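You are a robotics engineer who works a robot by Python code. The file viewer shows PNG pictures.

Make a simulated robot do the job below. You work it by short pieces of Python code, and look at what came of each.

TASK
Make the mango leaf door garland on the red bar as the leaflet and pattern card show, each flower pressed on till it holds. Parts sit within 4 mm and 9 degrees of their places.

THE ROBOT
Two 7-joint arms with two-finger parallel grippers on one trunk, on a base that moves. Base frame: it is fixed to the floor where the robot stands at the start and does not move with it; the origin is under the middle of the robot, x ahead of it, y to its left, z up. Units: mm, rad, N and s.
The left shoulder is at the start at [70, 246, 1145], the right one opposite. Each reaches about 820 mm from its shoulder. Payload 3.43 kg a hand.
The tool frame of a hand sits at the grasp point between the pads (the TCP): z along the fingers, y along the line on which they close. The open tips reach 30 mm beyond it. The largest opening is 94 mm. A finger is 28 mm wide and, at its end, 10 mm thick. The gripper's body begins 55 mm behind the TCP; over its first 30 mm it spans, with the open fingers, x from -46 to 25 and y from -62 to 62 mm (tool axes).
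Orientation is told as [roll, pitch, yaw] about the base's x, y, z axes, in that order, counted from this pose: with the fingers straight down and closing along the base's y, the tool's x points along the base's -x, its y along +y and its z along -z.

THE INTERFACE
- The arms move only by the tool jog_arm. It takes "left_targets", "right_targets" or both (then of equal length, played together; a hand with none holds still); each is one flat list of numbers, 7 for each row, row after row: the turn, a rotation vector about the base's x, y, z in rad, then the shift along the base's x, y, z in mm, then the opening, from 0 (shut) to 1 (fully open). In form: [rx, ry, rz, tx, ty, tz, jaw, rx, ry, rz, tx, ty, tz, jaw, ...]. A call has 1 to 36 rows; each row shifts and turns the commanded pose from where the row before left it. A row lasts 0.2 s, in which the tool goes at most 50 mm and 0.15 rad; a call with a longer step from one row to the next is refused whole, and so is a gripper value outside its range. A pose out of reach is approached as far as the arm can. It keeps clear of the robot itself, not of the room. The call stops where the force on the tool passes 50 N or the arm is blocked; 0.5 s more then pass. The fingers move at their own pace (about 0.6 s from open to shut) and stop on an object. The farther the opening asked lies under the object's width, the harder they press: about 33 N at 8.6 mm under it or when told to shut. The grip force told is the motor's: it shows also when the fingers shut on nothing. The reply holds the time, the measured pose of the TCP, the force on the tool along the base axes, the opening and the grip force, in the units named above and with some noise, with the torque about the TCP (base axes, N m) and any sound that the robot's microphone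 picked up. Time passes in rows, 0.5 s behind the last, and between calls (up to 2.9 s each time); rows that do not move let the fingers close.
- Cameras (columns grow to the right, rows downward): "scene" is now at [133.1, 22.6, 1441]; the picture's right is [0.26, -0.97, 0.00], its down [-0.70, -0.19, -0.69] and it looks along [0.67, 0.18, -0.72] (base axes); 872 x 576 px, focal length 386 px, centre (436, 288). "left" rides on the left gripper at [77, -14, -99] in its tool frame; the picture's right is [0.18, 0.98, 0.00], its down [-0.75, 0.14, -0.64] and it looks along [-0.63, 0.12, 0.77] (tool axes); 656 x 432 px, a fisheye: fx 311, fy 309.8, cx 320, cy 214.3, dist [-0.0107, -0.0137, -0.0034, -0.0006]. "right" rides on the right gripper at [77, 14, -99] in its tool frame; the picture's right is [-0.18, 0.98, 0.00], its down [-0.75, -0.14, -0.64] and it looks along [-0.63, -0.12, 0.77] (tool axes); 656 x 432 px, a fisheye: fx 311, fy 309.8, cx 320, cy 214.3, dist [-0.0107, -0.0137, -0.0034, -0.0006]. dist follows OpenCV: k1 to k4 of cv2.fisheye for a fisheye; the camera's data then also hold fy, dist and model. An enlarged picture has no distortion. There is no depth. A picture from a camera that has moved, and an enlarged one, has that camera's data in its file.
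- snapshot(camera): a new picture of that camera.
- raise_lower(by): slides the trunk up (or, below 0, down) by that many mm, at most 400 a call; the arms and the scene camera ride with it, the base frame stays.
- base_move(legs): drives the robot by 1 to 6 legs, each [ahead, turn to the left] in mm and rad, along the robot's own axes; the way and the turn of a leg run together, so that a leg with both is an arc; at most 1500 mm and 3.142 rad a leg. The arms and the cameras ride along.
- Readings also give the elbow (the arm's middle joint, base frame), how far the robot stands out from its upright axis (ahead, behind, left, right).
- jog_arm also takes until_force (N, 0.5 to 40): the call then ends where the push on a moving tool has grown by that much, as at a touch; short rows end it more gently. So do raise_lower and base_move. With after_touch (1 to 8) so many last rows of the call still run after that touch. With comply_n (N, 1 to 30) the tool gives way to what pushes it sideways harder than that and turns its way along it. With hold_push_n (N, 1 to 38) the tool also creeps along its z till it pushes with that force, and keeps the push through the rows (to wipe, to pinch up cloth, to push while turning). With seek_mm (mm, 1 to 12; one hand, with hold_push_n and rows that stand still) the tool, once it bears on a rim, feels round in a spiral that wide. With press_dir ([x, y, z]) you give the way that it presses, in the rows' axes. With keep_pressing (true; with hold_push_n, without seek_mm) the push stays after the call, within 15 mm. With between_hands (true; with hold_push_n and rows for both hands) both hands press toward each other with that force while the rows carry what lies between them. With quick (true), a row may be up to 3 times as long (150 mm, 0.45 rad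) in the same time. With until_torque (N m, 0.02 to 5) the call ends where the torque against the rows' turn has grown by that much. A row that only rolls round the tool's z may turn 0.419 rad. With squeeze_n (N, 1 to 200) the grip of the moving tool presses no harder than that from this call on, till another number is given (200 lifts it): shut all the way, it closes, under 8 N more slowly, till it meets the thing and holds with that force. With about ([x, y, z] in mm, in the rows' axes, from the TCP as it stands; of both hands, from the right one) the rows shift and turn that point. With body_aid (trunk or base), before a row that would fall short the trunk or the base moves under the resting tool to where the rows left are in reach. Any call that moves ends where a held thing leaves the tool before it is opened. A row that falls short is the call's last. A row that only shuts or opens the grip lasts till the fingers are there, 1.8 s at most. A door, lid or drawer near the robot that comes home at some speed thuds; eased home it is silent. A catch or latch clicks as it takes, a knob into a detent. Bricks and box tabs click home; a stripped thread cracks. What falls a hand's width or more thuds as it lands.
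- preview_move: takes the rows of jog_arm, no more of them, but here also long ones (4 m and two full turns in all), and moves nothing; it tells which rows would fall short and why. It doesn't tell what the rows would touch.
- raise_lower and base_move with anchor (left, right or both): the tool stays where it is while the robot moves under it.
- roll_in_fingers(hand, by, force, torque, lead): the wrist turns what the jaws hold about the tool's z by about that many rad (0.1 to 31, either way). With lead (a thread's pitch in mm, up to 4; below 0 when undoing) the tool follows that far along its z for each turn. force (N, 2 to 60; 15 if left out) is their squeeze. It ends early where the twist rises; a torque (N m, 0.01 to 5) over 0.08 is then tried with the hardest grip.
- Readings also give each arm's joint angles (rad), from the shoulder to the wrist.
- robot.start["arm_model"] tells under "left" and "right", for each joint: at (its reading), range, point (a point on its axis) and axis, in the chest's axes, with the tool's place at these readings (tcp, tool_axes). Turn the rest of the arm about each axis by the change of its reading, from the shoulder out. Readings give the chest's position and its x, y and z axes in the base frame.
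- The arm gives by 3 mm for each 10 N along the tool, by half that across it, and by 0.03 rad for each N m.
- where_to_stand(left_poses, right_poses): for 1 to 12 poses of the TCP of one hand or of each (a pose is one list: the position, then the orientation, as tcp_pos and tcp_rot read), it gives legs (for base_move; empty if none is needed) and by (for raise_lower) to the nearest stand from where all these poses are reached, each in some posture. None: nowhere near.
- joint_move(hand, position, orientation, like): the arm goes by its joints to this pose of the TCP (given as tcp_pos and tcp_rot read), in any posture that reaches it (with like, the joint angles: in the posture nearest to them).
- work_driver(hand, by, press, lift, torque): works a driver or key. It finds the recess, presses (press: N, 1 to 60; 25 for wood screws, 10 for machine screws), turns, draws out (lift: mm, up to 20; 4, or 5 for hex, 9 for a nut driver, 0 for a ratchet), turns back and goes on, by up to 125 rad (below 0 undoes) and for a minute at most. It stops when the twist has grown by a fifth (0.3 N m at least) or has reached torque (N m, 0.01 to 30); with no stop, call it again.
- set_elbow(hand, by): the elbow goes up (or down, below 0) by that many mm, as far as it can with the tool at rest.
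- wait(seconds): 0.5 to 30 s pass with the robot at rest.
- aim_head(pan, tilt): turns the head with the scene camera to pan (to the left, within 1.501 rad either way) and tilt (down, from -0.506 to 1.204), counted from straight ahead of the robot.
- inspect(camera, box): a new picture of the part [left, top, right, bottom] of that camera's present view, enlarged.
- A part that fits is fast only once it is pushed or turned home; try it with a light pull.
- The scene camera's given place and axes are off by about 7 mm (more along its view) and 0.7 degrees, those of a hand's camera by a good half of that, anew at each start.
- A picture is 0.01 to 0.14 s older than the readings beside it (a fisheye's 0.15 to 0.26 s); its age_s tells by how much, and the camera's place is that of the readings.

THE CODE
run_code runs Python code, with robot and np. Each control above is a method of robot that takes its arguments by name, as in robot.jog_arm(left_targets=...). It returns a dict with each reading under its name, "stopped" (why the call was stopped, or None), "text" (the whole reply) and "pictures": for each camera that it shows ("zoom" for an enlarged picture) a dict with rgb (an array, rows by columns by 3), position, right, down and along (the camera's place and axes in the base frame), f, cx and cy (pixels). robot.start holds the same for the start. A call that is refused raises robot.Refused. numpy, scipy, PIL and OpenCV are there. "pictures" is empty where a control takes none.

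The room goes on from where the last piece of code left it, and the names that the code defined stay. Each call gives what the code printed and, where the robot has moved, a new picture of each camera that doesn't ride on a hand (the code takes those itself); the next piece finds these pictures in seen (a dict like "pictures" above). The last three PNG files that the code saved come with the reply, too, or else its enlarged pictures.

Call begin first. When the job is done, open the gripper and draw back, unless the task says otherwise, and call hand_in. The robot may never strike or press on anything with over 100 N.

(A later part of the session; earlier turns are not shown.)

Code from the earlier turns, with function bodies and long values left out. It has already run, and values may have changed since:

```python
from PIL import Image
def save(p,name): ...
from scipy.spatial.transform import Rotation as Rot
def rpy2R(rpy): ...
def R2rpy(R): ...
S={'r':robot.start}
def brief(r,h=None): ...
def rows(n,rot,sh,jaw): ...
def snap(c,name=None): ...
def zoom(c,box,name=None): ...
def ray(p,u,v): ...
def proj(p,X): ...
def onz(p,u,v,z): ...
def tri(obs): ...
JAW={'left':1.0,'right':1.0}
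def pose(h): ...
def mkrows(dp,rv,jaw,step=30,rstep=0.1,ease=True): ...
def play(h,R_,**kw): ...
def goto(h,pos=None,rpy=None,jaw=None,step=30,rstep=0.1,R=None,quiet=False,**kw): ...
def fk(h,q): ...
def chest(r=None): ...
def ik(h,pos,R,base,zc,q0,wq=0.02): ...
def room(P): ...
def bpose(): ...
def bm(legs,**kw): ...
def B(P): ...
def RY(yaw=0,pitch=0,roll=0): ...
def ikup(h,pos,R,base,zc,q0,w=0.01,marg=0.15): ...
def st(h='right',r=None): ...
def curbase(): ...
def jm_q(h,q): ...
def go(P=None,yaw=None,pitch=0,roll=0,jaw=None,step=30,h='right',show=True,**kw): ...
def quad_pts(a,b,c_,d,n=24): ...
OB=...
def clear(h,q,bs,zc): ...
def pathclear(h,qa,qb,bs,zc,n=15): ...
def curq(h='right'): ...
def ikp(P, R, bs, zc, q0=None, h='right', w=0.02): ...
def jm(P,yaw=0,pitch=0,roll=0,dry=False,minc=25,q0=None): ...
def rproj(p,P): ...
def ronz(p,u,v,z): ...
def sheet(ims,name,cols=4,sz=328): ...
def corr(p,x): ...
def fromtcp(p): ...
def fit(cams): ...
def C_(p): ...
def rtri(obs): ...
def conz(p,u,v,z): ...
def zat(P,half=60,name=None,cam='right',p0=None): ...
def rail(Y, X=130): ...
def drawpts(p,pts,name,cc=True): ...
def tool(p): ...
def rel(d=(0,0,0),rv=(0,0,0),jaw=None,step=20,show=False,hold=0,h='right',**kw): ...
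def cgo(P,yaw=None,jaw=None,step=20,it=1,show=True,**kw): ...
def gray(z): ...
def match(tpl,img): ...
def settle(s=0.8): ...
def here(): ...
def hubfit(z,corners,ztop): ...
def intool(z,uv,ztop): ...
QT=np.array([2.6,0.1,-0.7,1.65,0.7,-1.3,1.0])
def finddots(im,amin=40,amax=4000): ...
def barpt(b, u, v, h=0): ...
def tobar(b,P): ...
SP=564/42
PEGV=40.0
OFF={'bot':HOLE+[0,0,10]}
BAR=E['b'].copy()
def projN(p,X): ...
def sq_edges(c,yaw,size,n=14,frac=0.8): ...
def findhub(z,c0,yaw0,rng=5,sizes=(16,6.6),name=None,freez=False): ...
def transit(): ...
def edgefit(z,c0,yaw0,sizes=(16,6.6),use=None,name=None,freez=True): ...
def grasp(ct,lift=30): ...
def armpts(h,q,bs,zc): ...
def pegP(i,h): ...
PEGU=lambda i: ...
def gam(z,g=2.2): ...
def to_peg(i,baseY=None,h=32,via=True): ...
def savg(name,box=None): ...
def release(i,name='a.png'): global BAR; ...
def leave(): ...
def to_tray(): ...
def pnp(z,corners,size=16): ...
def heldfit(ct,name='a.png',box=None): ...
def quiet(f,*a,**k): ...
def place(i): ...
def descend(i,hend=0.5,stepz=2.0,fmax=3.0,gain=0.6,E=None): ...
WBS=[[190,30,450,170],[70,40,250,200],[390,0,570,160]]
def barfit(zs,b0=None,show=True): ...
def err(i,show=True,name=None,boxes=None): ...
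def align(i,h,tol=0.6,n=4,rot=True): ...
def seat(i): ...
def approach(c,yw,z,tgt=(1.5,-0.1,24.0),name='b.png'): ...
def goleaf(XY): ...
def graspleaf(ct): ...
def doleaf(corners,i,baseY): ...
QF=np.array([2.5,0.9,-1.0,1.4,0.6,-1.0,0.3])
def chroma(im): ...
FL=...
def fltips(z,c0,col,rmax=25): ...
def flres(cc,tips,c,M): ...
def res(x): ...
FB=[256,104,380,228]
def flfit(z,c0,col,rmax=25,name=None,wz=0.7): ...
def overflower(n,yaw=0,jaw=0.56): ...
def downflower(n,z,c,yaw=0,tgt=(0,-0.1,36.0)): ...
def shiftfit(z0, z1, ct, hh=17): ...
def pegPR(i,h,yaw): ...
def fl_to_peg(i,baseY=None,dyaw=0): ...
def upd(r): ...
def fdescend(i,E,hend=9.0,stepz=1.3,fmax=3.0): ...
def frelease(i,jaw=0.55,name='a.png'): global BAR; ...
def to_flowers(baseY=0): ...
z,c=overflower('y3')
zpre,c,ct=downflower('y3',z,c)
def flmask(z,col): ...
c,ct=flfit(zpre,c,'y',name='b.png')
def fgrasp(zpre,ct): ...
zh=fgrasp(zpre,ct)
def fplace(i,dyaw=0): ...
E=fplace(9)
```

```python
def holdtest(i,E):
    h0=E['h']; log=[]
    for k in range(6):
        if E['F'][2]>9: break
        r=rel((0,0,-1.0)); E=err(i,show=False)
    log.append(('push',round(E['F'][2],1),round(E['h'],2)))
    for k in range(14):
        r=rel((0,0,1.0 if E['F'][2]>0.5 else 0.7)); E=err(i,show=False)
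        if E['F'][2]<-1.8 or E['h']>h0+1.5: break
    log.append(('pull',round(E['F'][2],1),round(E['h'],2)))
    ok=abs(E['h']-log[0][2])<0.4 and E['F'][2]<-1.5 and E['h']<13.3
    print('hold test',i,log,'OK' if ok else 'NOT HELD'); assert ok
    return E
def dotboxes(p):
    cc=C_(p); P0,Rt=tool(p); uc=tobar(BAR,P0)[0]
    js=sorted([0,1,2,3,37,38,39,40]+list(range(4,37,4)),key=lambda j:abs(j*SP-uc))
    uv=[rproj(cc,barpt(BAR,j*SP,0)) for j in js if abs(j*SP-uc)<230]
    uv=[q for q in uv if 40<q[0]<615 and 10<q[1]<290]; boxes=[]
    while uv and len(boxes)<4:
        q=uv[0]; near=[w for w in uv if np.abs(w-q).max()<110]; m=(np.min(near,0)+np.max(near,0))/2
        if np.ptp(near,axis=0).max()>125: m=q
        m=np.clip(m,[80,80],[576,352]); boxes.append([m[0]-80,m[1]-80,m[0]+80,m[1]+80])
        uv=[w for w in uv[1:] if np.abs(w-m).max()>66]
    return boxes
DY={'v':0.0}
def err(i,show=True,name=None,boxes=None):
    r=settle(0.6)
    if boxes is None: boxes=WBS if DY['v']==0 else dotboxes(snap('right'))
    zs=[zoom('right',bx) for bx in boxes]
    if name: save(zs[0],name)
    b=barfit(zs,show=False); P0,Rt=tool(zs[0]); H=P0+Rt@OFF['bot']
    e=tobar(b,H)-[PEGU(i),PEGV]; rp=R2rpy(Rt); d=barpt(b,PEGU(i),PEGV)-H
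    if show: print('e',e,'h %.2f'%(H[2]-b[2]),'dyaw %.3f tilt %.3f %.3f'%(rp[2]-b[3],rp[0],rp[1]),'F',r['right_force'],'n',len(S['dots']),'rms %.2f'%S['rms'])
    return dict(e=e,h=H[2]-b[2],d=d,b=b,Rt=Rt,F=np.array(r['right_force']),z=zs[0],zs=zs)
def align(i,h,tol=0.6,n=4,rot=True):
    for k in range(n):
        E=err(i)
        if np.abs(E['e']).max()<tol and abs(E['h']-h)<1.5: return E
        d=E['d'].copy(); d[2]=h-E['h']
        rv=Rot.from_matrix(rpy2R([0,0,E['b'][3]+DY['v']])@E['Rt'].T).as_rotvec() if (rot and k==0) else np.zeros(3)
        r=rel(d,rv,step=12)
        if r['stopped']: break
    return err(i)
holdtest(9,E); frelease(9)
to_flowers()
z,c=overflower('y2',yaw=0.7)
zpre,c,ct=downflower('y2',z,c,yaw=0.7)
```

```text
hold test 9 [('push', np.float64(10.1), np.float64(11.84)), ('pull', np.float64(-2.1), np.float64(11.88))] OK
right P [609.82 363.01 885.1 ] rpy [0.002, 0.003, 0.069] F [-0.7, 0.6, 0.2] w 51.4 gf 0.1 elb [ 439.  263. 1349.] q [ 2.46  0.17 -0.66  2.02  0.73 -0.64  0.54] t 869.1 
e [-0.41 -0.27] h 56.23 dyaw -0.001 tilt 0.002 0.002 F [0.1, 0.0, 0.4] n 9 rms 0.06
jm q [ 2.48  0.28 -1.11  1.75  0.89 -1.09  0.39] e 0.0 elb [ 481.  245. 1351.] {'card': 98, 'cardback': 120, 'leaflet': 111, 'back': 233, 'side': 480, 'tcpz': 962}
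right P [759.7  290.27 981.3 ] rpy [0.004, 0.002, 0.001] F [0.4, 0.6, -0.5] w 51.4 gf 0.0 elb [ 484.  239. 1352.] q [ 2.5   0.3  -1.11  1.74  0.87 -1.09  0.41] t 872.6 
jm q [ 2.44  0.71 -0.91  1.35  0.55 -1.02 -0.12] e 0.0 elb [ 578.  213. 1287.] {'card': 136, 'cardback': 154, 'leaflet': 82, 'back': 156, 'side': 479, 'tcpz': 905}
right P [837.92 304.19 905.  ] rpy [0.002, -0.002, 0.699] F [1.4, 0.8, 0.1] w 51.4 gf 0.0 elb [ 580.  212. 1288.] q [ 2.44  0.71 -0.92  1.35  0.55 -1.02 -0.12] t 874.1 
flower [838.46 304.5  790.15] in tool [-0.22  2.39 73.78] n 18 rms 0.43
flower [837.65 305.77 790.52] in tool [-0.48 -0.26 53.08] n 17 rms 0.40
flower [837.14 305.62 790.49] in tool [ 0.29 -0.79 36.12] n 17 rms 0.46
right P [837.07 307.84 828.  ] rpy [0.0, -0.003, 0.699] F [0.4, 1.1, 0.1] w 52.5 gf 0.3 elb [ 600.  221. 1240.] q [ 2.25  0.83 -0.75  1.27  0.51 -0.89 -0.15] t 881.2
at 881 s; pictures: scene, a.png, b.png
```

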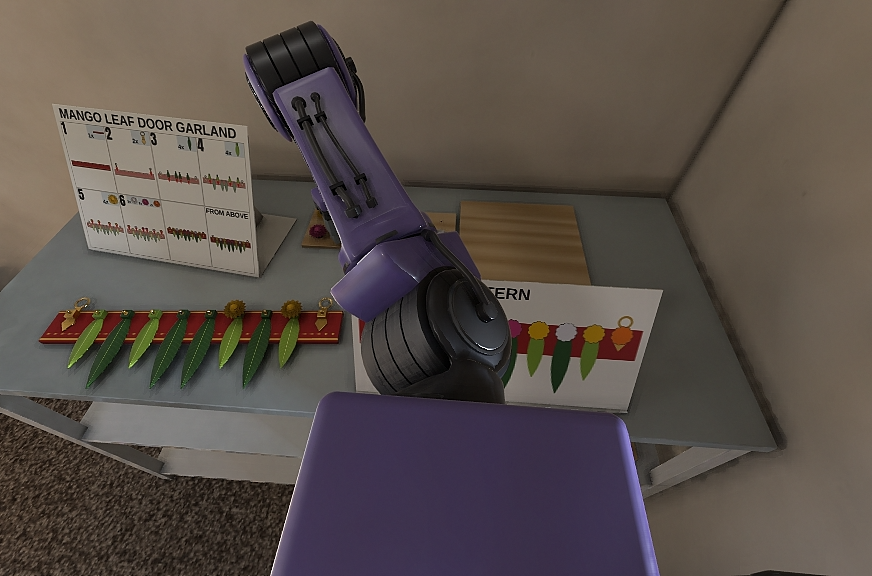

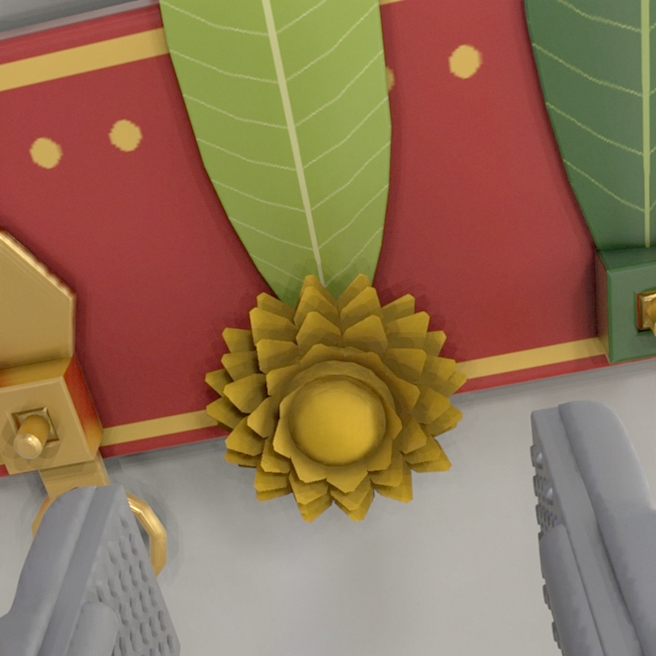

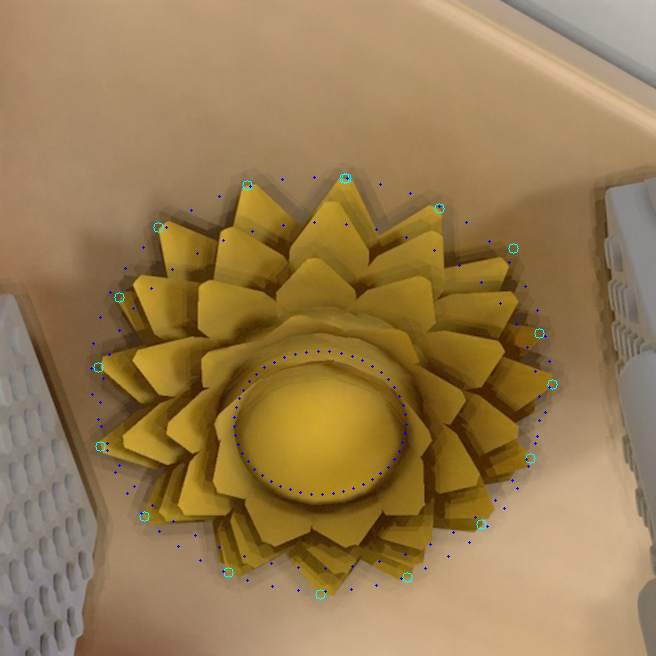

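```python
zh=fgrasp(zpre,ct); OFF['bot'][0]-=0.15
DY['v']=0.7
def fl_to_peg(i,baseY=None):
    dyaw=DY['v']
    r=rel((0,0,950-room(pose('right')[0])[2]),step=25)
    P=room(pose('right')[0])
    if P[1]>285: r=go((790,280,960),show=False,step=25)
    if baseY is not None and abs(bpose()[1]-baseY)>20:
        jm((620,max(bpose()[1]+400,350),1060),yaw=dyaw,q0=QT); rail(baseY,X=126)
    yaw=BAR[3]+dyaw
    jm(pegPR(i,105,yaw)+[0,(40 if i==10 else 0),0],yaw=yaw,q0=QT); r=rel((0,(-40 if i==10 else 0),-65),step=15,show=True)
fl_to_peg(4,baseY=130)
E=align(4,24.5); sheet([z['rgb'] for z in E['zs']],'a.png',cols=2,sz=500); print(S['dots'])
```

```text
right P [835.29 307.42 861.9 ] rpy [0.002, -0.002, 0.699] F [0.3, -0.6, 0.3] w 39.8 gf 19.5 elb [ 587.  217. 1263.] q [ 2.35  0.78 -0.83  1.32  0.52 -0.94 -0.13] t 886.5 
shift [0.14 0.77 0.  ] score 0.94
[-0.01 -0.13 36.12] y seen -0.02
jm q [ 2.76  0.02 -0.73  1.83  0.61 -1.2   0.34] e 0.0 elb [ 399.  198. 1400.] {'card': 133, 'cardback': 148, 'leaflet': 108, 'back': 202, 'side': 479, 'tcpz': 959}
right P [ 621.25  400.79 1060.7 ] rpy [0.004, -0.001, 0.697] F [-0.2, 0.1, 0.0] w 39.8 gf 19.2 elb [ 396.  201. 1399.] q [ 2.74  0.01 -0.75  1.83  0.65 -1.21  0.32] t 892.5 
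base [125.29 130.65] 1.571 
jm q [ 2.42  0.26 -0.41  1.57  0.37 -0.95  0.5 ] e 0.0 elb [ 456.  404. 1332.] {'card': 180, 'cardback': 194, 'leaflet': 164, 'back': 375, 'side': 611, 'tcpz': 934}
right P [591.21 630.86 934.6 ] rpy [-0.003, 0.003, 0.773] F [-0.4, -0.4, -0.2] w 39.8 gf 19.1 elb [ 451.  404. 1330.] q [ 2.41  0.25 -0.41  1.56  0.39 -0.97  0.49] t 896.0 
right P [591.39 631.18 869.7 ] rpy [-0.001, 0.004, 0.775] F [0.2, 0.2, -0.9] w 39.8 gf 19.4 elb [ 463.  428. 1297.] q [ 2.26  0.29 -0.37  1.52  0.38 -0.83  0.44] t 897.9 
e [1.35 2.24] h 39.15 dyaw 0.705 tilt -0.003 0.004 F [0.3, -0.3, 0.1] n 9 rms 0.05
e [-0.46 -0.1 ] h 24.20 dyaw 0.696 tilt 0.004 -0.002 F [-0.5, 0.2, 0.0] n 9 rms 0.05
[0, 1, 2, 3, 4, 8, 12, 16, 20]
at 900 s; pictures: scene, c.png, a.png
```

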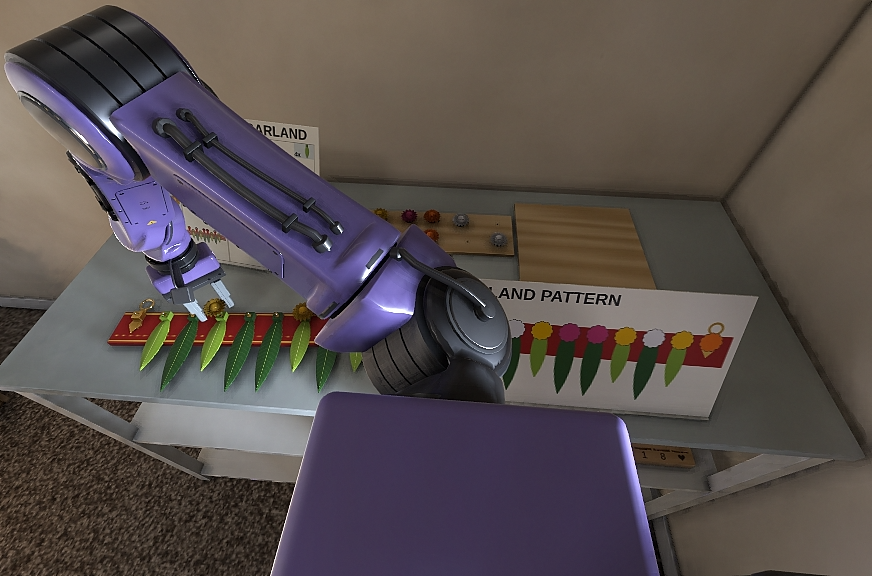

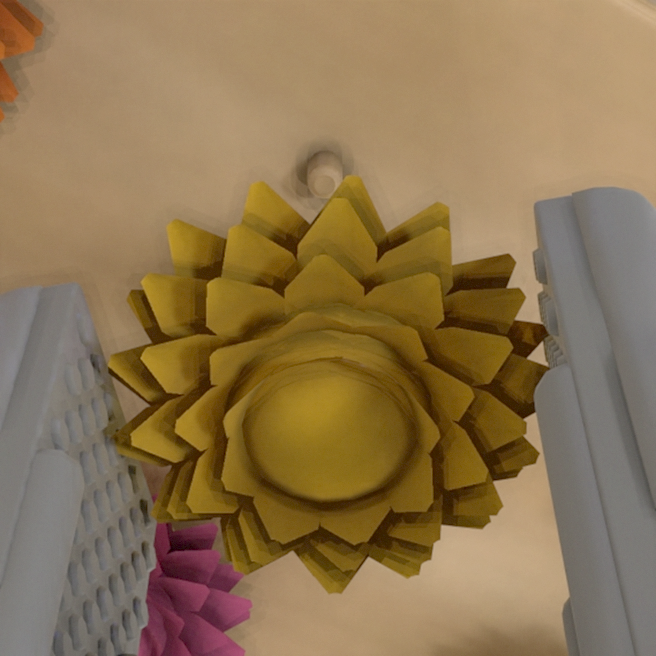

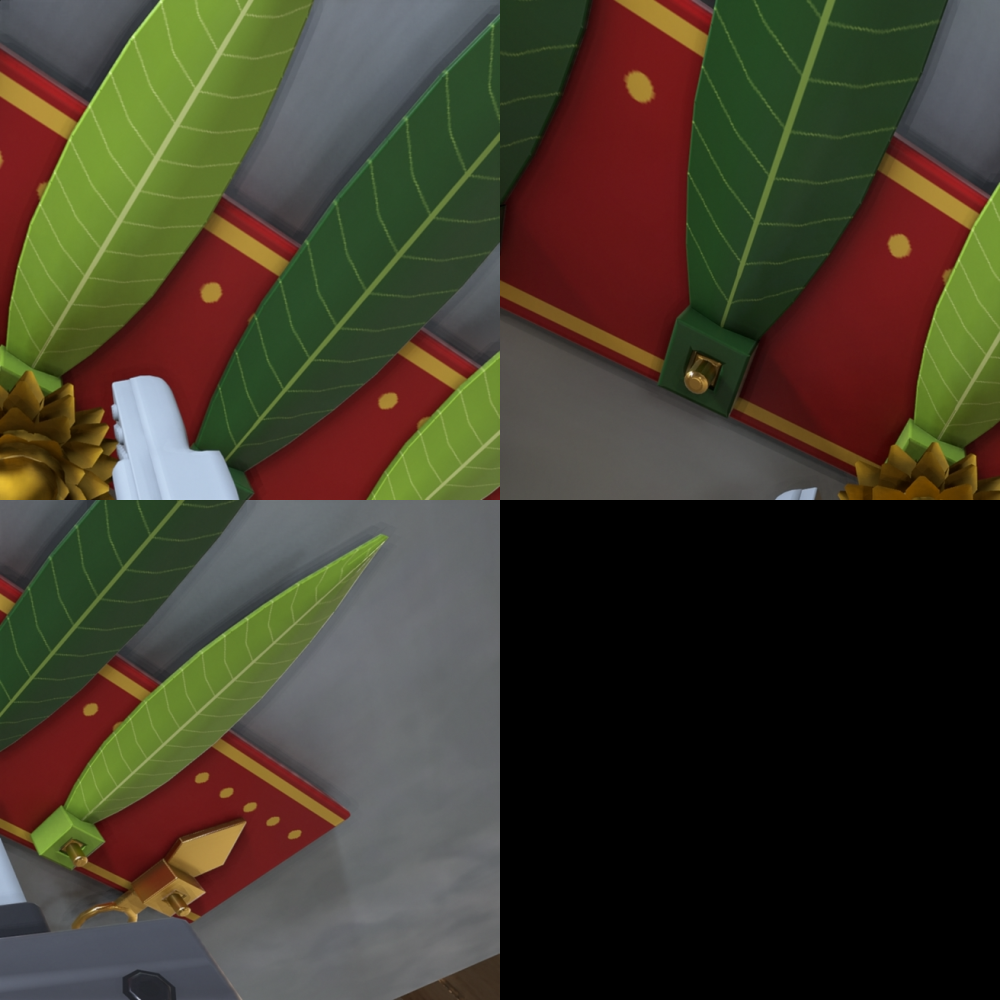

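```python
E=fdescend(4,E); z=savg('b.png',FB); shiftfit(zh,z,ct)
assert E['h']<13.3
holdtest(4,E); frelease(4)
```

```text
e [-0.59 -0.03] h 22.98 dyaw 0.696 tilt 0.004 -0.002 F [0.9, -0.6, -0.3] n 9 rms 0.05
e [0.3  0.02] h 21.75 dyaw 0.696 tilt 0.002 -0.001 F [-0.5, 0.3, 0.0] n 9 rms 0.06
e [0.17 0.1 ] h 20.53 dyaw 0.696 tilt 0.003 -0.002 F [-0.3, -0.1, 0.5] n 9 rms 0.05
e [0.08 0.21] h 19.33 dyaw 0.696 tilt 0.003 -0.002 F [0.4, 0.2, -0.9] n 9 rms 0.05
e [ 0.04 -0.65] h 17.89 dyaw 0.696 tilt 0.005 -0.002 F [0.2, 0.0, -0.4] n 9 rms 0.04
e [-0.03  0.22] h 16.81 dyaw 0.696 tilt 0.004 -0.003 F [0.4, 0.1, -0.8] n 9 rms 0.05
e [-0.1   0.22] h 15.62 dyaw 0.696 tilt 0.003 -0.001 F [-0.5, 0.2, 0.7] n 9 rms 0.05
e [-0.15  0.2 ] h 14.38 dyaw 0.696 tilt 0.004 -0.001 F [-1.1, -0.5, -0.1] n 9 rms 0.05
e [-0.2   0.18] h 13.15 dyaw 0.696 tilt 0.005 -0.001 F [-1.5, -0.1, 0.0] n 9 rms 0.05
e [-0.21  0.18] h 12.04 dyaw 0.696 tilt 0.005 -0.001 F [-0.3, 0.3, 0.2] n 9 rms 0.05
>> ['heard: snap']
e [ 0.05 -0.18] h 12.34 dyaw 0.696 tilt 0.005 -0.002 F [-0.9, -1.3, 4.1] n 9 rms 0.06
shift [-0.02  0.02  0.  ] score 0.63
hold test 4 [('push', np.float64(11.0), np.float64(12.43)), ('pull', np.float64(-2.0), np.float64(12.42))] OK
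right P [590.42 632.11 887.4 ] rpy [0.005, 0.0, 0.766] F [-1.0, -0.5, 0.1] w 51.7 gf 0.0 elb [ 461.  420. 1306.] q [ 2.31  0.28 -0.38  1.54  0.38 -0.85  0.46] t 926.9 
e [-0.27  0.47] h 57.88 dyaw 0.696 tilt 0.005 0.001 F [0.0, -0.2, -0.1] n 9 rms 0.05
at 927 s; pictures: scene, b.png, a.png
```

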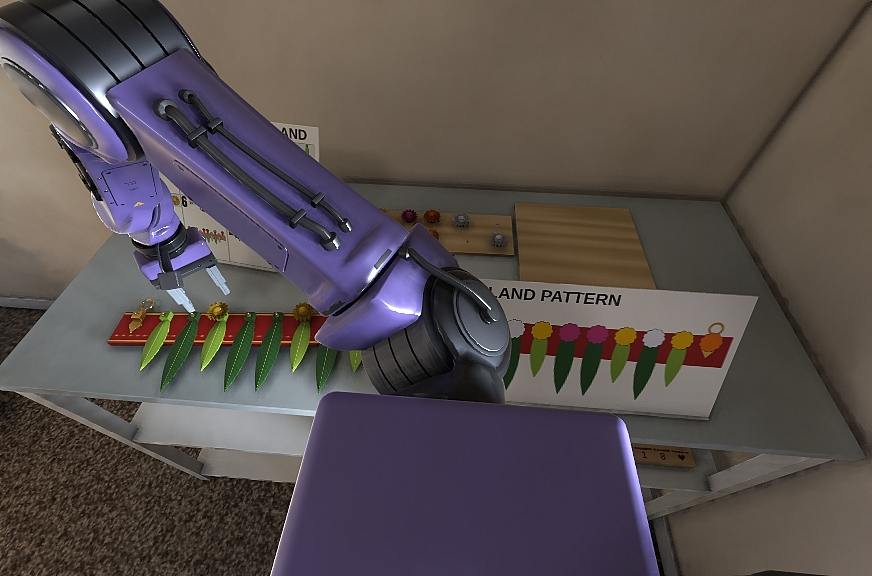

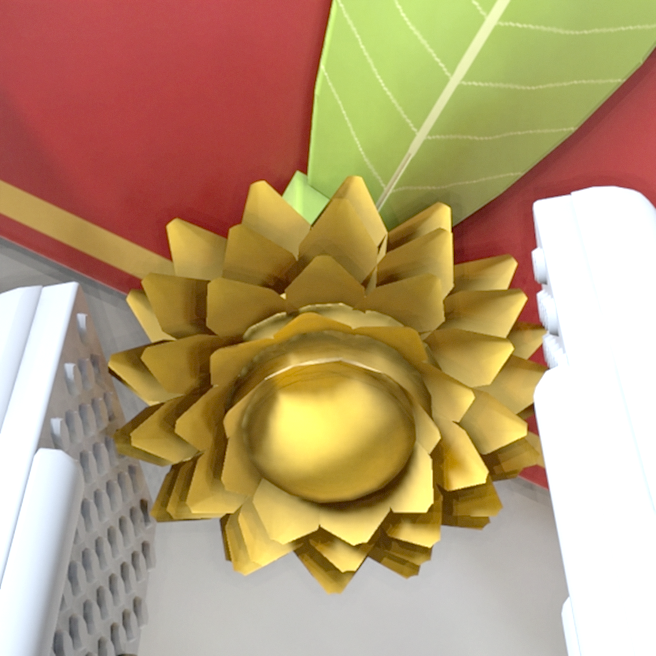

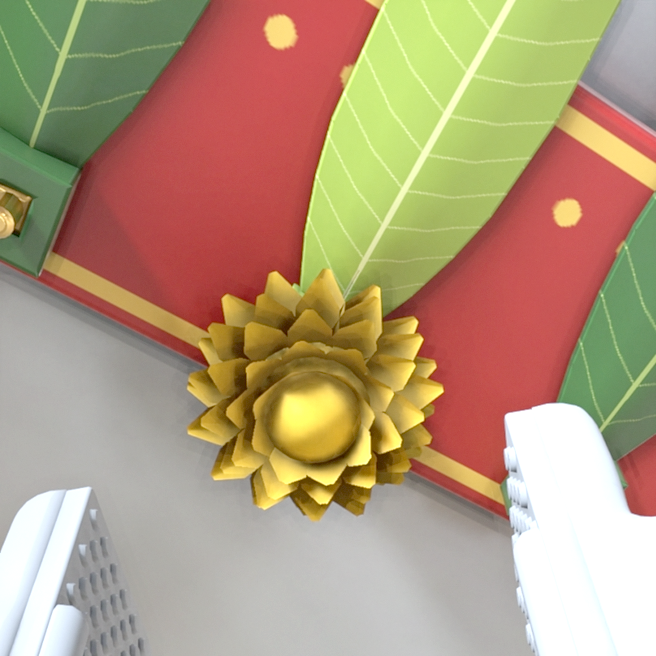

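```python
r=rel((0,0,70),step=25)
jm((620,max(bpose()[1]+400,350),1060),q0=QT); rail(0,X=126)
r=go((640,420,1080),0,pitch=-0.45,step=25); settle(); pa=snap('right','a.png')
r=go((680,330,1080),0.5,pitch=-0.45,step=25); settle(); pb=snap('right','b.png')
```

```text
jm q [ 2.75  0.02 -0.75  1.83  0.63 -1.2   1.03] e 0.0 elb [ 395.  330. 1400.] {'card': 181, 'cardback': 195, 'leaflet': 177, 'back': 373, 'side': 610, 'tcpz': 958}
right P [ 619.41  530.37 1058.4 ] rpy [0.002, -0.003, 0.001] F [0.2, -0.8, 0.5] w 51.7 gf 0.1 elb [ 393.  330. 1400.] q [ 2.74  0.01 -0.75  1.84  0.64 -1.2   1.02] t 930.4 
base [126.28   4.72] 1.5873 
right P [ 640.1   416.62 1079.3 ] rpy [0.009, -0.449, 0.0] F [0.1, -1.5, 0.3] w 51.7 gf 0.2 elb [ 309.  231. 1379.] q [ 2.64 -0.28 -0.81  1.94  0.49 -0.87  1.03] t 934.3 
right P [ 679.49  331.14 1080.3 ] rpy [-0.001, -0.454, 0.497] F [1.7, 0.5, 0.2] w 51.7 gf 0.0 elb [ 358.  144. 1424.] q [ 2.96 -0.12 -0.93  2.2   0.41 -0.57  0.16] t 937.5
at 938 s; pictures: scene, a.png, b.png
```

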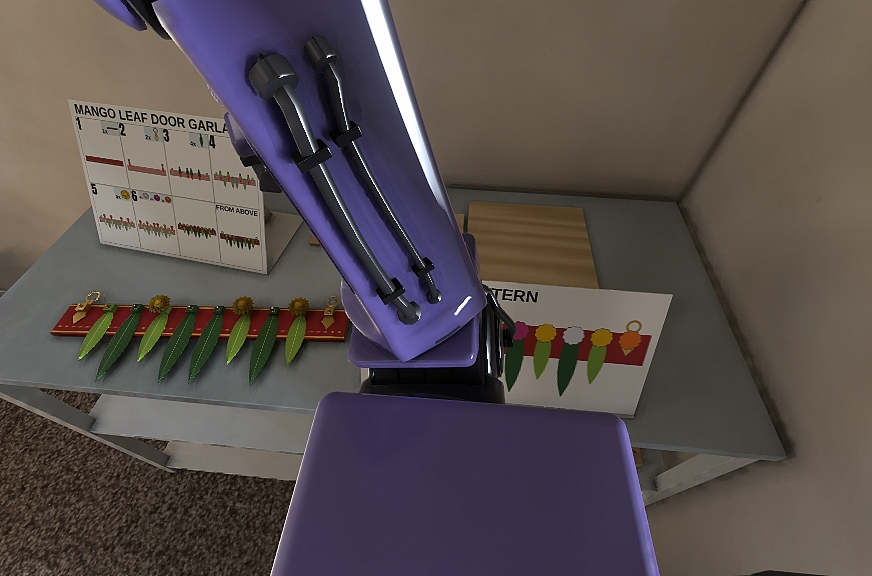

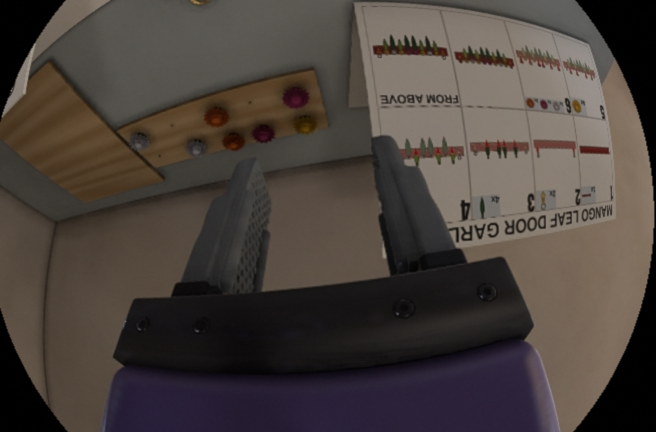

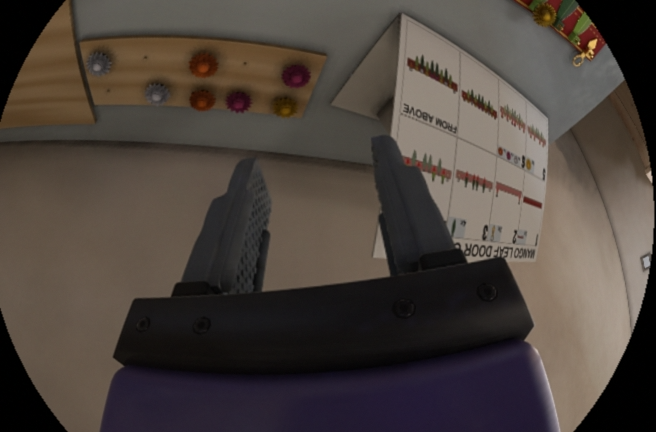

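```python
print('top',*rtri([(pa,384,258),(pb,374,257)]),'bottom',*rtri([(pa,355,2),(pb,402,13)]),'plate',*rtri([(pa,349,106),(pb,331,104)]))
bs,zc=curbase()
for n in ('y4','m1'):
    for yaw,pit in [(0,0),(1.5,0),(1.5,-0.25),(1.3,-0.3)]:
        row=[]
        for z_ in (827,865,905):
            q,e,el=ikp((*FL[n],z_),RY(yaw,pit),bs,zc,QF); row.append(round(clear('right',q,bs,zc)['leaflet']))
        print(n,yaw,pit,row,q,round(e,1))
```

```text
top [ 854.03  453.53 1045.78] [0.81, 0.81] bottom [708.46 474.97 783.68] [0.52, 0.52] plate [895.4  448.34 783.13] [0.04, 0.04]
y4 0 0 [35, 24, 28] [ 2.12  1.   -0.48  0.67  0.4  -1.4   0.91] 0.1
y4 1.5 0 [35, 24, 28] [ 2.12  1.   -0.48  0.67  0.4  -1.4  -0.59] 0.1
y4 1.5 -0.25 [74, 66, 62] [ 2.36  0.98 -0.73  0.93  0.6  -1.11 -0.91] 0.0
y4 1.3 -0.3 [78, 70, 62] [ 2.39  0.92 -0.81  1.04  0.69 -0.97 -0.84] 0.0
m1 0 0 [14, 13, 12] [ 2.38  0.79 -0.72  1.16  0.38 -1.12  0.83] 0.0
m1 1.5 0 [14, 13, 18] [ 2.38  0.79 -0.72  1.16  0.38 -1.12 -0.67] 0.0
m1 1.5 -0.25 [61, 56, 53] [ 2.43  0.73 -0.89  1.32  0.81 -0.93 -1.11] 0.0
m1 1.3 -0.3 [61, 54, 51] [ 2.44  0.69 -0.91  1.4   0.89 -0.82 -1.04] 0.0
at 938 s; pictures: none, as the robot has not moved
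```

```python
OB['leaflet']=quad_pts((762,885,785),(706,473,783),(854,452,1048),(914,865,1048),40)
DY['p']=0.0
def RW(yaw): return rpy2R([0,DY['p'],yaw])
def overflower(n,jaw=0.56):
    XY=np.array(FL[n]); yaw=DY['v']; JAW['right']=jaw
    P=np.array([*XY,804])-RW(yaw)@np.array([0,0,22.])
    back=np.array([0,-60,0]) if XY[1]>340 else np.zeros(3)
    jm(P+[0,0,85]+back,yaw=yaw,pitch=DY['p'],q0=QF)
    r=rel(np.array([0,0,-45])-back,jaw=jaw,step=12); assert not r['stopped']
    P0,Rt,p=here(); z=zat((*XY,805),55,p0=p); c,ct=flfit(z,XY,n[0],rmax=27,name='b.png'); FL[n]=c[:2]
    return z,c
def downflower(n,z,c):
    Rw=RW(DY['v']); hz=21.5 if DY['p'] else 22.0
    tgt=np.array([0,-0.1,hz])-Rw.T@np.array([0,0,14.])
    for k,dz in enumerate([17,0,0]):
        P0,Rt=tool(z); d=c+[0,0,dz]-Rw@tgt-P0
        r=rel(d,Rot.from_matrix(Rw@Rt.T).as_rotvec() if k<1 else (0,0,0),step=7)
        if r['stopped']: raise Exception('stopped')
        settle(); z=zoom('right',[256,84,380,208] if k==0 else FB); c,ct=flfit(z,c,n[0],name='b.png')
        if k>=1 and abs(ct[2]-tgt[2])<1.6 and abs(ct[0]-tgt[0])<1.8 and abs(ct[1]-tgt[1])<0.9: break
    st(); return z,c,ct
def shiftfit(z0,z1,ct,hh=17):
    cc=C_(z0); P0,Rt=tool(z0); Q=P0+Rt@ct+[0,0,hh]; u,v=rproj(cc,Q); u,v=int(u),int(v)
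    tpl=np.log(gray(z0)+8)[v-130:v+110,u-110:u+110]; xy,sc=match(tpl,np.log(gray(z1)+8))
    d=Rt.T@(ronz(cc,xy[0]+110,xy[1]+130,Q[2])-ronz(cc,u,v,Q[2])); print('shift',d,'score %.2f'%sc); return d,sc
def fgrasp(zpre,ct):
    r=rel(jaw=0.0,hold=5,squeeze_n=20); r=rel((0,0,10),step=3); r=rel((0,0,25),step=10,show=True); settle()
    zh=zoom('right',FB); Image.fromarray(gam(zh)).save('c.png')
    d,sc=shiftfit(zpre,zh,ct)
    assert 38.5<S['r']['right_grip_width']<42.5 and sc>0.8 and np.abs(d).max()<2.5
    OFF['bot']=np.array([ct[0]+d[0]-0.5,-0.13,ct[2]+d[2]]); print(OFF['bot'],'y seen %.2f'%(ct[1]+d[1])); return zh
def pegPR(i,h,yaw): return barpt(BAR,PEGU(i),PEGV,h)-RW(yaw)@OFF['bot']
def fl_to_peg(i,baseY=None):
    dyaw=DY['v']; P=room(pose('right')[0])
    if P[1]>330: r=rel((0,-70,25),step=15)
    r=rel((0,0,950-room(pose('right')[0])[2]),step=25)
    P=room(pose('right')[0])
    if P[1]>285: r=go((790,270,960),show=False,step=25)
    if baseY is not None and abs(bpose()[1]-baseY)>20:
        jm((620,max(bpose()[1]+400,350),1060),yaw=dyaw,pitch=DY['p'],q0=QT); rail(baseY,X=126)
    yaw=BAR[3]+dyaw
    jm(pegPR(i,105,yaw)+[0,(40 if i==10 else 0),0],yaw=yaw,pitch=DY['p'],q0=QT); r=rel((0,(-40 if i==10 else 0),-65),step=15,show=True)
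def align(i,h,tol=0.6,n=4,rot=True):
    for k in range(n):
        E=err(i)
        if np.abs(E['e']).max()<tol and abs(E['h']-h)<1.5: return E
        d=E['d'].copy(); d[2]=h-E['h']
        rv=Rot.from_matrix(RW(E['b'][3]+DY['v'])@E['Rt'].T).as_rotvec() if (rot and k==0) else np.zeros(3)
        r=rel(d,rv,step=12)
        if r['stopped']: break
    return err(i)
jm((760,270,990),yaw=0.8,q0=QF)
DY['v']=1.5; DY['p']=-0.25
z,c=overflower('y4')
zpre,c,ct=downflower('y4',z,c)
```

```text
jm q [ 2.49  0.27 -1.22  1.8   0.96 -1.13 -0.49] e 0.0 elb [ 472.  251. 1351.] {'card': 118, 'cardback': 141, 'leaflet': 154, 'back': 232, 'side': 486, 'tcpz': 990}
right P [759.71 269.72 990.4 ] rpy [0.001, 0.002, 0.799] F [0.0, -0.9, -1.0] w 51.7 gf 0.1 elb [ 475.  247. 1358.] q [ 2.52  0.28 -1.2   1.8   0.91 -1.11 -0.47] t 939.9 
jm q [ 2.44  0.89 -1.03  1.13  0.9  -1.1  -1.18] e 0.0 elb [ 609.  197. 1256.] {'card': 129, 'cardback': 146, 'leaflet': 108, 'back': 87, 'side': 486, 'tcpz': 910}
right P [899.51 309.45 910.5 ] rpy [0.004, -0.249, 1.498] F [-0.7, -0.3, -0.1] w 51.7 gf 0.0 elb [ 613.  193. 1257.] q [ 2.48  0.9  -1.02  1.13  0.83 -1.09 -1.16] t 941.7 
flower [901.62 376.75 790.78] in tool [ 9.55  0.55 74.26] n 19 rms 0.43
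flower [899.65 377.36 790.39] in tool [ 8.12  0.65 51.75] n 20 rms 0.47
flower [901.6  375.17 790.32] in tool [ 3.92  0.15 34.56] n 22 rms 0.52
right P [898.68 372.15 825.9 ] rpy [-0.001, -0.25, 1.501] F [0.5, -0.3, 0.8] w 51.7 gf 0.0 elb [ 624.  216. 1173.] q [ 1.99  1.02 -0.54  0.83  0.78 -1.04 -1.03] t 949.6
at 950 s; pictures: scene, b.png
```

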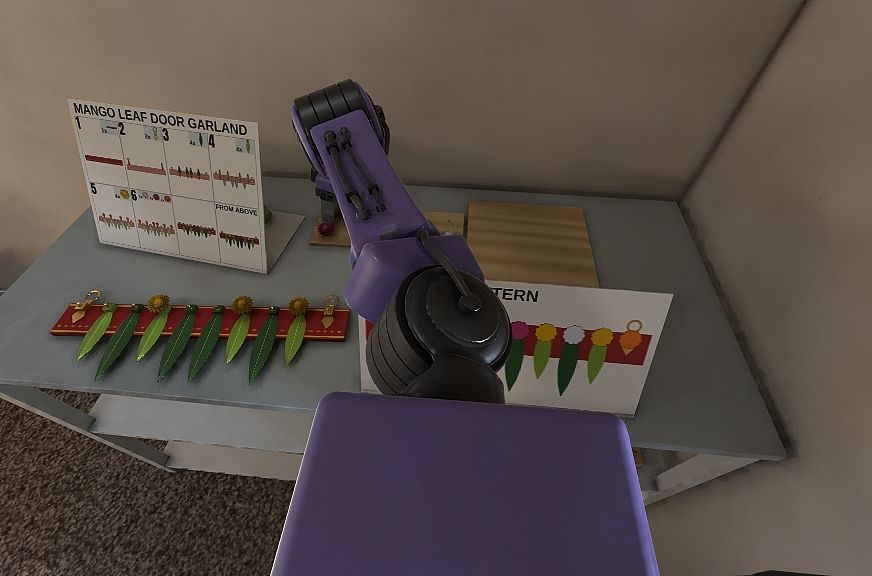

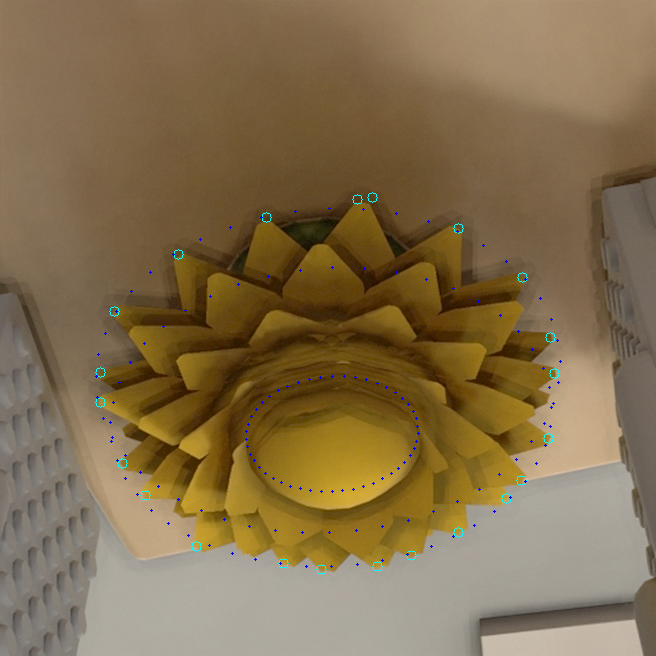

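```python
print([round(float(np.linalg.norm((conz(zpre,*uv,c[2])-c)[:2])),2) for uv in [(234,264),(250,240),(290,221),(320,217),(338,217),(398,243),(410,258)]])
zh=fgrasp(zpre,ct); OFF['bot'][0]-=0.3
fl_to_peg(2,baseY=240)
E=align(2,25); sheet([z['rgb'] for z in E['zs']],'a.png',cols=2,sz=500); print(S['dots']); savg('b.png',FB)
```

```text
[9.38, 9.88, 9.85, 9.76, 9.79, 9.44, 9.3]
right P [898.65 372.64 859.2 ] rpy [0.002, -0.248, 1.5] F [0.5, 0.3, -0.2] w 40.2 gf 19.8 elb [ 620.  215. 1197.] q [ 2.15  0.99 -0.67  0.89  0.76 -1.07 -1.01] t 954.6 
shift [-0.95 -0.52  0.24] score 0.96
[ 2.47 -0.13 34.8 ] y seen -0.37
jm q [ 2.84 -0.03 -0.83  2.01  0.81 -0.96 -0.8 ] e 0.0 elb [ 384.  181. 1412.] {'card': 134, 'cardback': 154, 'leaflet': 122, 'back': 196, 'side': 485, 'tcpz': 960}
right P [ 620.6   401.44 1059.9 ] rpy [0.0, -0.248, 1.501] F [0.1, -0.3, 0.1] w 40.2 gf 19.5 elb [ 383.  182. 1409.] q [ 2.84 -0.03 -0.83  2.01  0.82 -0.96 -0.81] t 963.1 
base [125.51 234.81] 1.5731 
jm q [ 2.47  0.12 -0.53  1.81  0.85 -0.66 -0.85] e 0.0 elb [ 421.  502. 1349.] {'card': 195, 'cardback': 213, 'leaflet': 182, 'back': 362, 'side': 715, 'tcpz': 933}
right P [581.33 731.82 932.5 ] rpy [-0.003, -0.251, 1.57] F [0.3, 0.4, 0.1] w 40.2 gf 19.6 elb [ 418.  505. 1352.] q [ 2.48  0.12 -0.53  1.82  0.85 -0.65 -0.86] t 966.7 
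right P [580.69 732.28 868.2 ] rpy [-0.004, -0.248, 1.57] F [0.6, 0.6, -0.3] w 40.2 gf 19.3 elb [ 452.  528. 1318.] q [ 2.35  0.23 -0.45  1.78  0.84 -0.48 -0.97] t 968.8 
Traceback (most recent call last):
  File "code104", line 5, in <module>
    E=align(2,25); sheet([z['rgb'] for z in E['zs']],'a.png',cols=2,sz=500); print(S['dots']); savg('b.png',FB)
  File "code103", line 46, in align
    E=err(i)
  File "code98", line 32, in err
    b=barfit(zs,show=False); P0,Rt=tool(zs[0]); H=P0+Rt@OFF['bot']
  File "code72", line 11, in barfit
    assert len(ob)>=3,'few dots'
           ^^^^^^^^^^
AssertionError: few dots
at 969 s; pictures: scene, c.png
```

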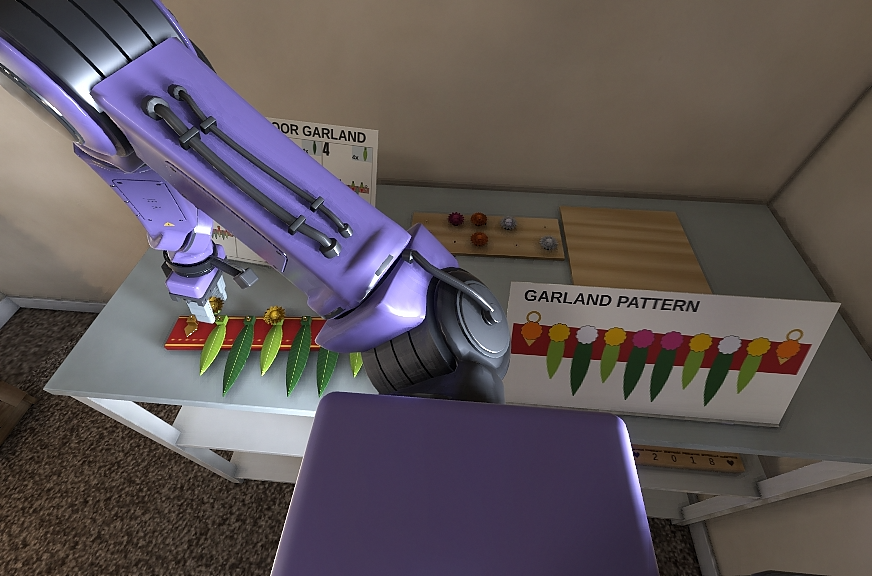

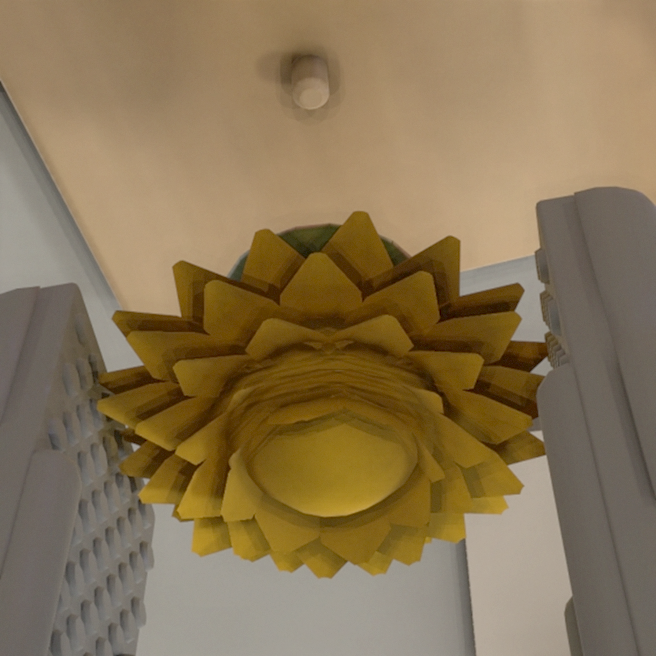

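```python
p=snap('right','a.png'); bx=dotboxes(p); print(bx)
zs=[zoom('right',b_) for b_ in bx]; sheet([z['rgb'] for z in zs],'b.png',cols=2,sz=500); print([finddots(z['rgb']) for z in zs])
```

```text
[[np.float64(305.11697005828853), np.float64(30.61075576020633), np.float64(465.11697005828853), np.float64(190.61075576020633)], [np.float64(315.36604445866715), np.float64(107.30233665520609), np.float64(475.36604445866715), np.float64(267.3023366552061)]]
[array([[263.08, 193.9 ],
       [288.75, 472.83]]), array([[270.1 , 149.81]])]
at 969 s; pictures: a.png, b.png
```

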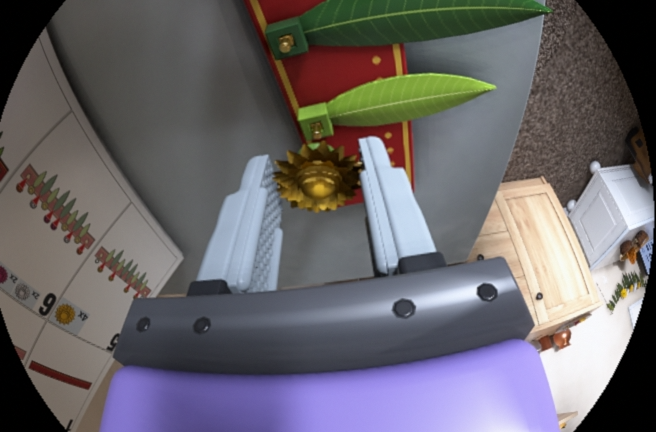

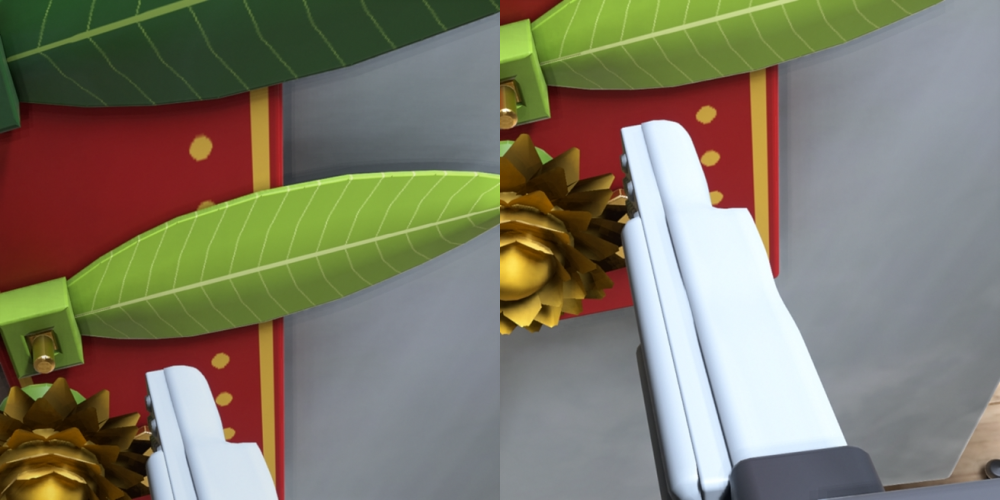

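```python
DY['v']=0.7
r=rel((0,0,0),rv=(0,0,-0.8),show=True)
E=align(2,25); sheet([z['rgb'] for z in E['zs']],'a.png',cols=2,sz=500); print(S['dots']); z=savg('b.png',FB); shiftfit(zh,z,ct)
```

```text
right P [580.58 732.47 867.7 ] rpy [0.0, -0.244, 0.768] F [1.2, -0.5, -0.8] w 40.2 gf 19.5 elb [ 369.  555. 1296.] q [ 2.22 -0.07 -0.56  1.79  1.04 -0.52 -0.14] t 972.0 
e [3.8  3.43] h 39.00 dyaw 0.703 tilt 0.000 -0.247 F [0.4, -0.6, 0.0] n 6 rms 0.05
e [0.32 0.42] h 25.55 dyaw 0.696 tilt -0.000 -0.255 F [0.5, 0.2, -0.5] n 6 rms 0.05
[0, 1, 2, 3, 4, 8]
Traceback (most recent call last):
  File "code106", line 4, in <module>
    E=align(2,25); sheet([z['rgb'] for z in E['zs']],'a.png',cols=2,sz=500); print(S['dots']); z=savg('b.png',FB); shiftfit(zh,z,ct)
                                                                                                                   ~~~~~~~~^^^^^^^^^
  File "code103", line 25, in shiftfit
    tpl=np.log(gray(z0)+8)[v-130:v+110,u-110:u+110]; xy,sc=match(tpl,np.log(gray(z1)+8))
                                                           ~~~~~^^^^^^^^^^^^^^^^^^^^^^^^
  File "code41", line 8, in match
    return np.array([x+sub(*m[y,x-1:x+2]),y+sub(*m[y-1:y+2,x])]),m.max()
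                       ~~~^^^^^^^^^^^^^^^
TypeError: match.<locals>.sub() missing 1 required positional argument: 'c'
at 974 s; pictures: scene, a.png, b.png
```

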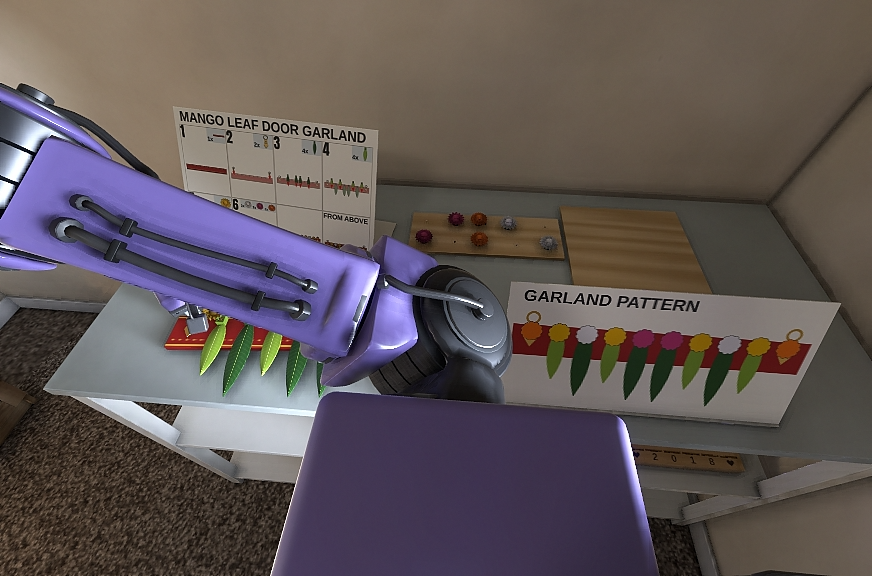

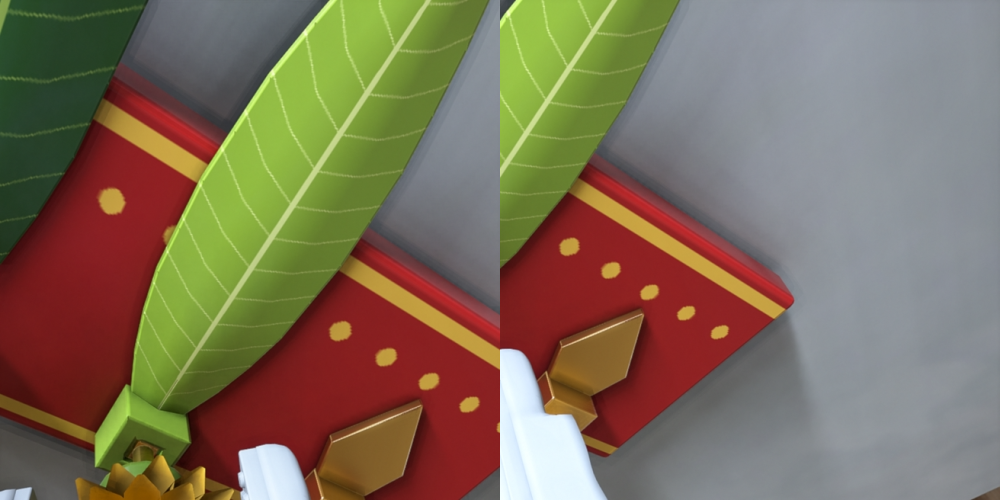

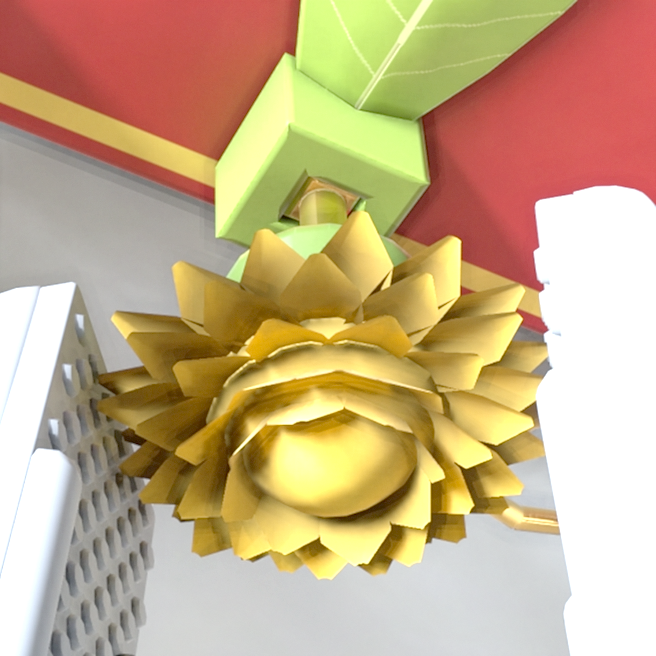

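```python
E=fdescend(2,E); z=savg('b.png',FB)
assert E['h']<13.5
holdtest(2,E); frelease(2)
```

```text
e [ 0.24 -0.49] h 24.14 dyaw 0.696 tilt 0.001 -0.252 F [0.4, -0.1, 0.3] n 6 rms 0.04
e [0.04 0.56] h 22.98 dyaw 0.696 tilt 0.001 -0.253 F [1.1, 0.7, 0.3] n 6 rms 0.04
e [0.   0.66] h 21.75 dyaw 0.696 tilt 0.001 -0.255 F [-0.4, -0.6, 0.4] n 6 rms 0.04
e [-0.14 -0.41] h 20.57 dyaw 0.696 tilt -0.001 -0.252 F [-0.4, 0.1, -0.5] n 6 rms 0.05
e [-0.27 -0.33] h 19.24 dyaw 0.696 tilt 0.001 -0.253 F [0.0, 0.8, -0.1] n 6 rms 0.04
e [ 0.05 -0.07] h 17.81 dyaw 0.696 tilt -0.000 -0.253 F [-0.5, 0.0, 1.0] n 6 rms 0.04
e [-0.13  0.25] h 16.53 dyaw 0.696 tilt -0.001 -0.253 F [0.9, 0.4, -0.7] n 6 rms 0.05
e [-0.32  0.24] h 14.98 dyaw 0.695 tilt 0.000 -0.253 F [0.1, 0.4, -0.3] n 6 rms 0.05
e [-0.48  0.34] h 13.75 dyaw 0.696 tilt 0.001 -0.253 F [0.0, -0.4, -0.4] n 6 rms 0.04
e [-0.49  0.31] h 12.62 dyaw 0.695 tilt 0.001 -0.253 F [0.5, -0.4, -0.4] n 7 rms 0.05
e [0.18 0.48] h 11.47 dyaw 0.695 tilt 0.001 -0.253 F [0.1, -0.8, 0.3] n 7 rms 0.05
>> ['heard: snap']
e [0.   0.43] h 11.55 dyaw 0.696 tilt -0.004 -0.257 F [2.8, 1.0, 2.8] n 7 rms 0.06
e [-0.12  0.55] h 11.64 dyaw 0.696 tilt -0.004 -0.257 F [0.4, 0.7, 5.4] n 7 rms 0.06
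hold test 2 [('push', np.float64(9.3), np.float64(11.64)), ('pull', np.float64(-3.1), np.float64(11.73))] OK
right P [577.69 735.08 885.3 ] rpy [0.0, -0.258, 0.762] F [0.8, 0.1, -0.2] w 52.0 gf 0.0 elb [ 357.  550. 1304.] q [ 2.25 -0.1  -0.58  1.8   1.04 -0.56 -0.1 ] t 1000.7 
e [ 0.11 -0.28] h 57.22 dyaw 0.694 tilt 0.003 -0.257 F [0.0, 0.2, -0.1] n 6 rms 0.06
at 1001 s; pictures: scene, b.png, a.png
```

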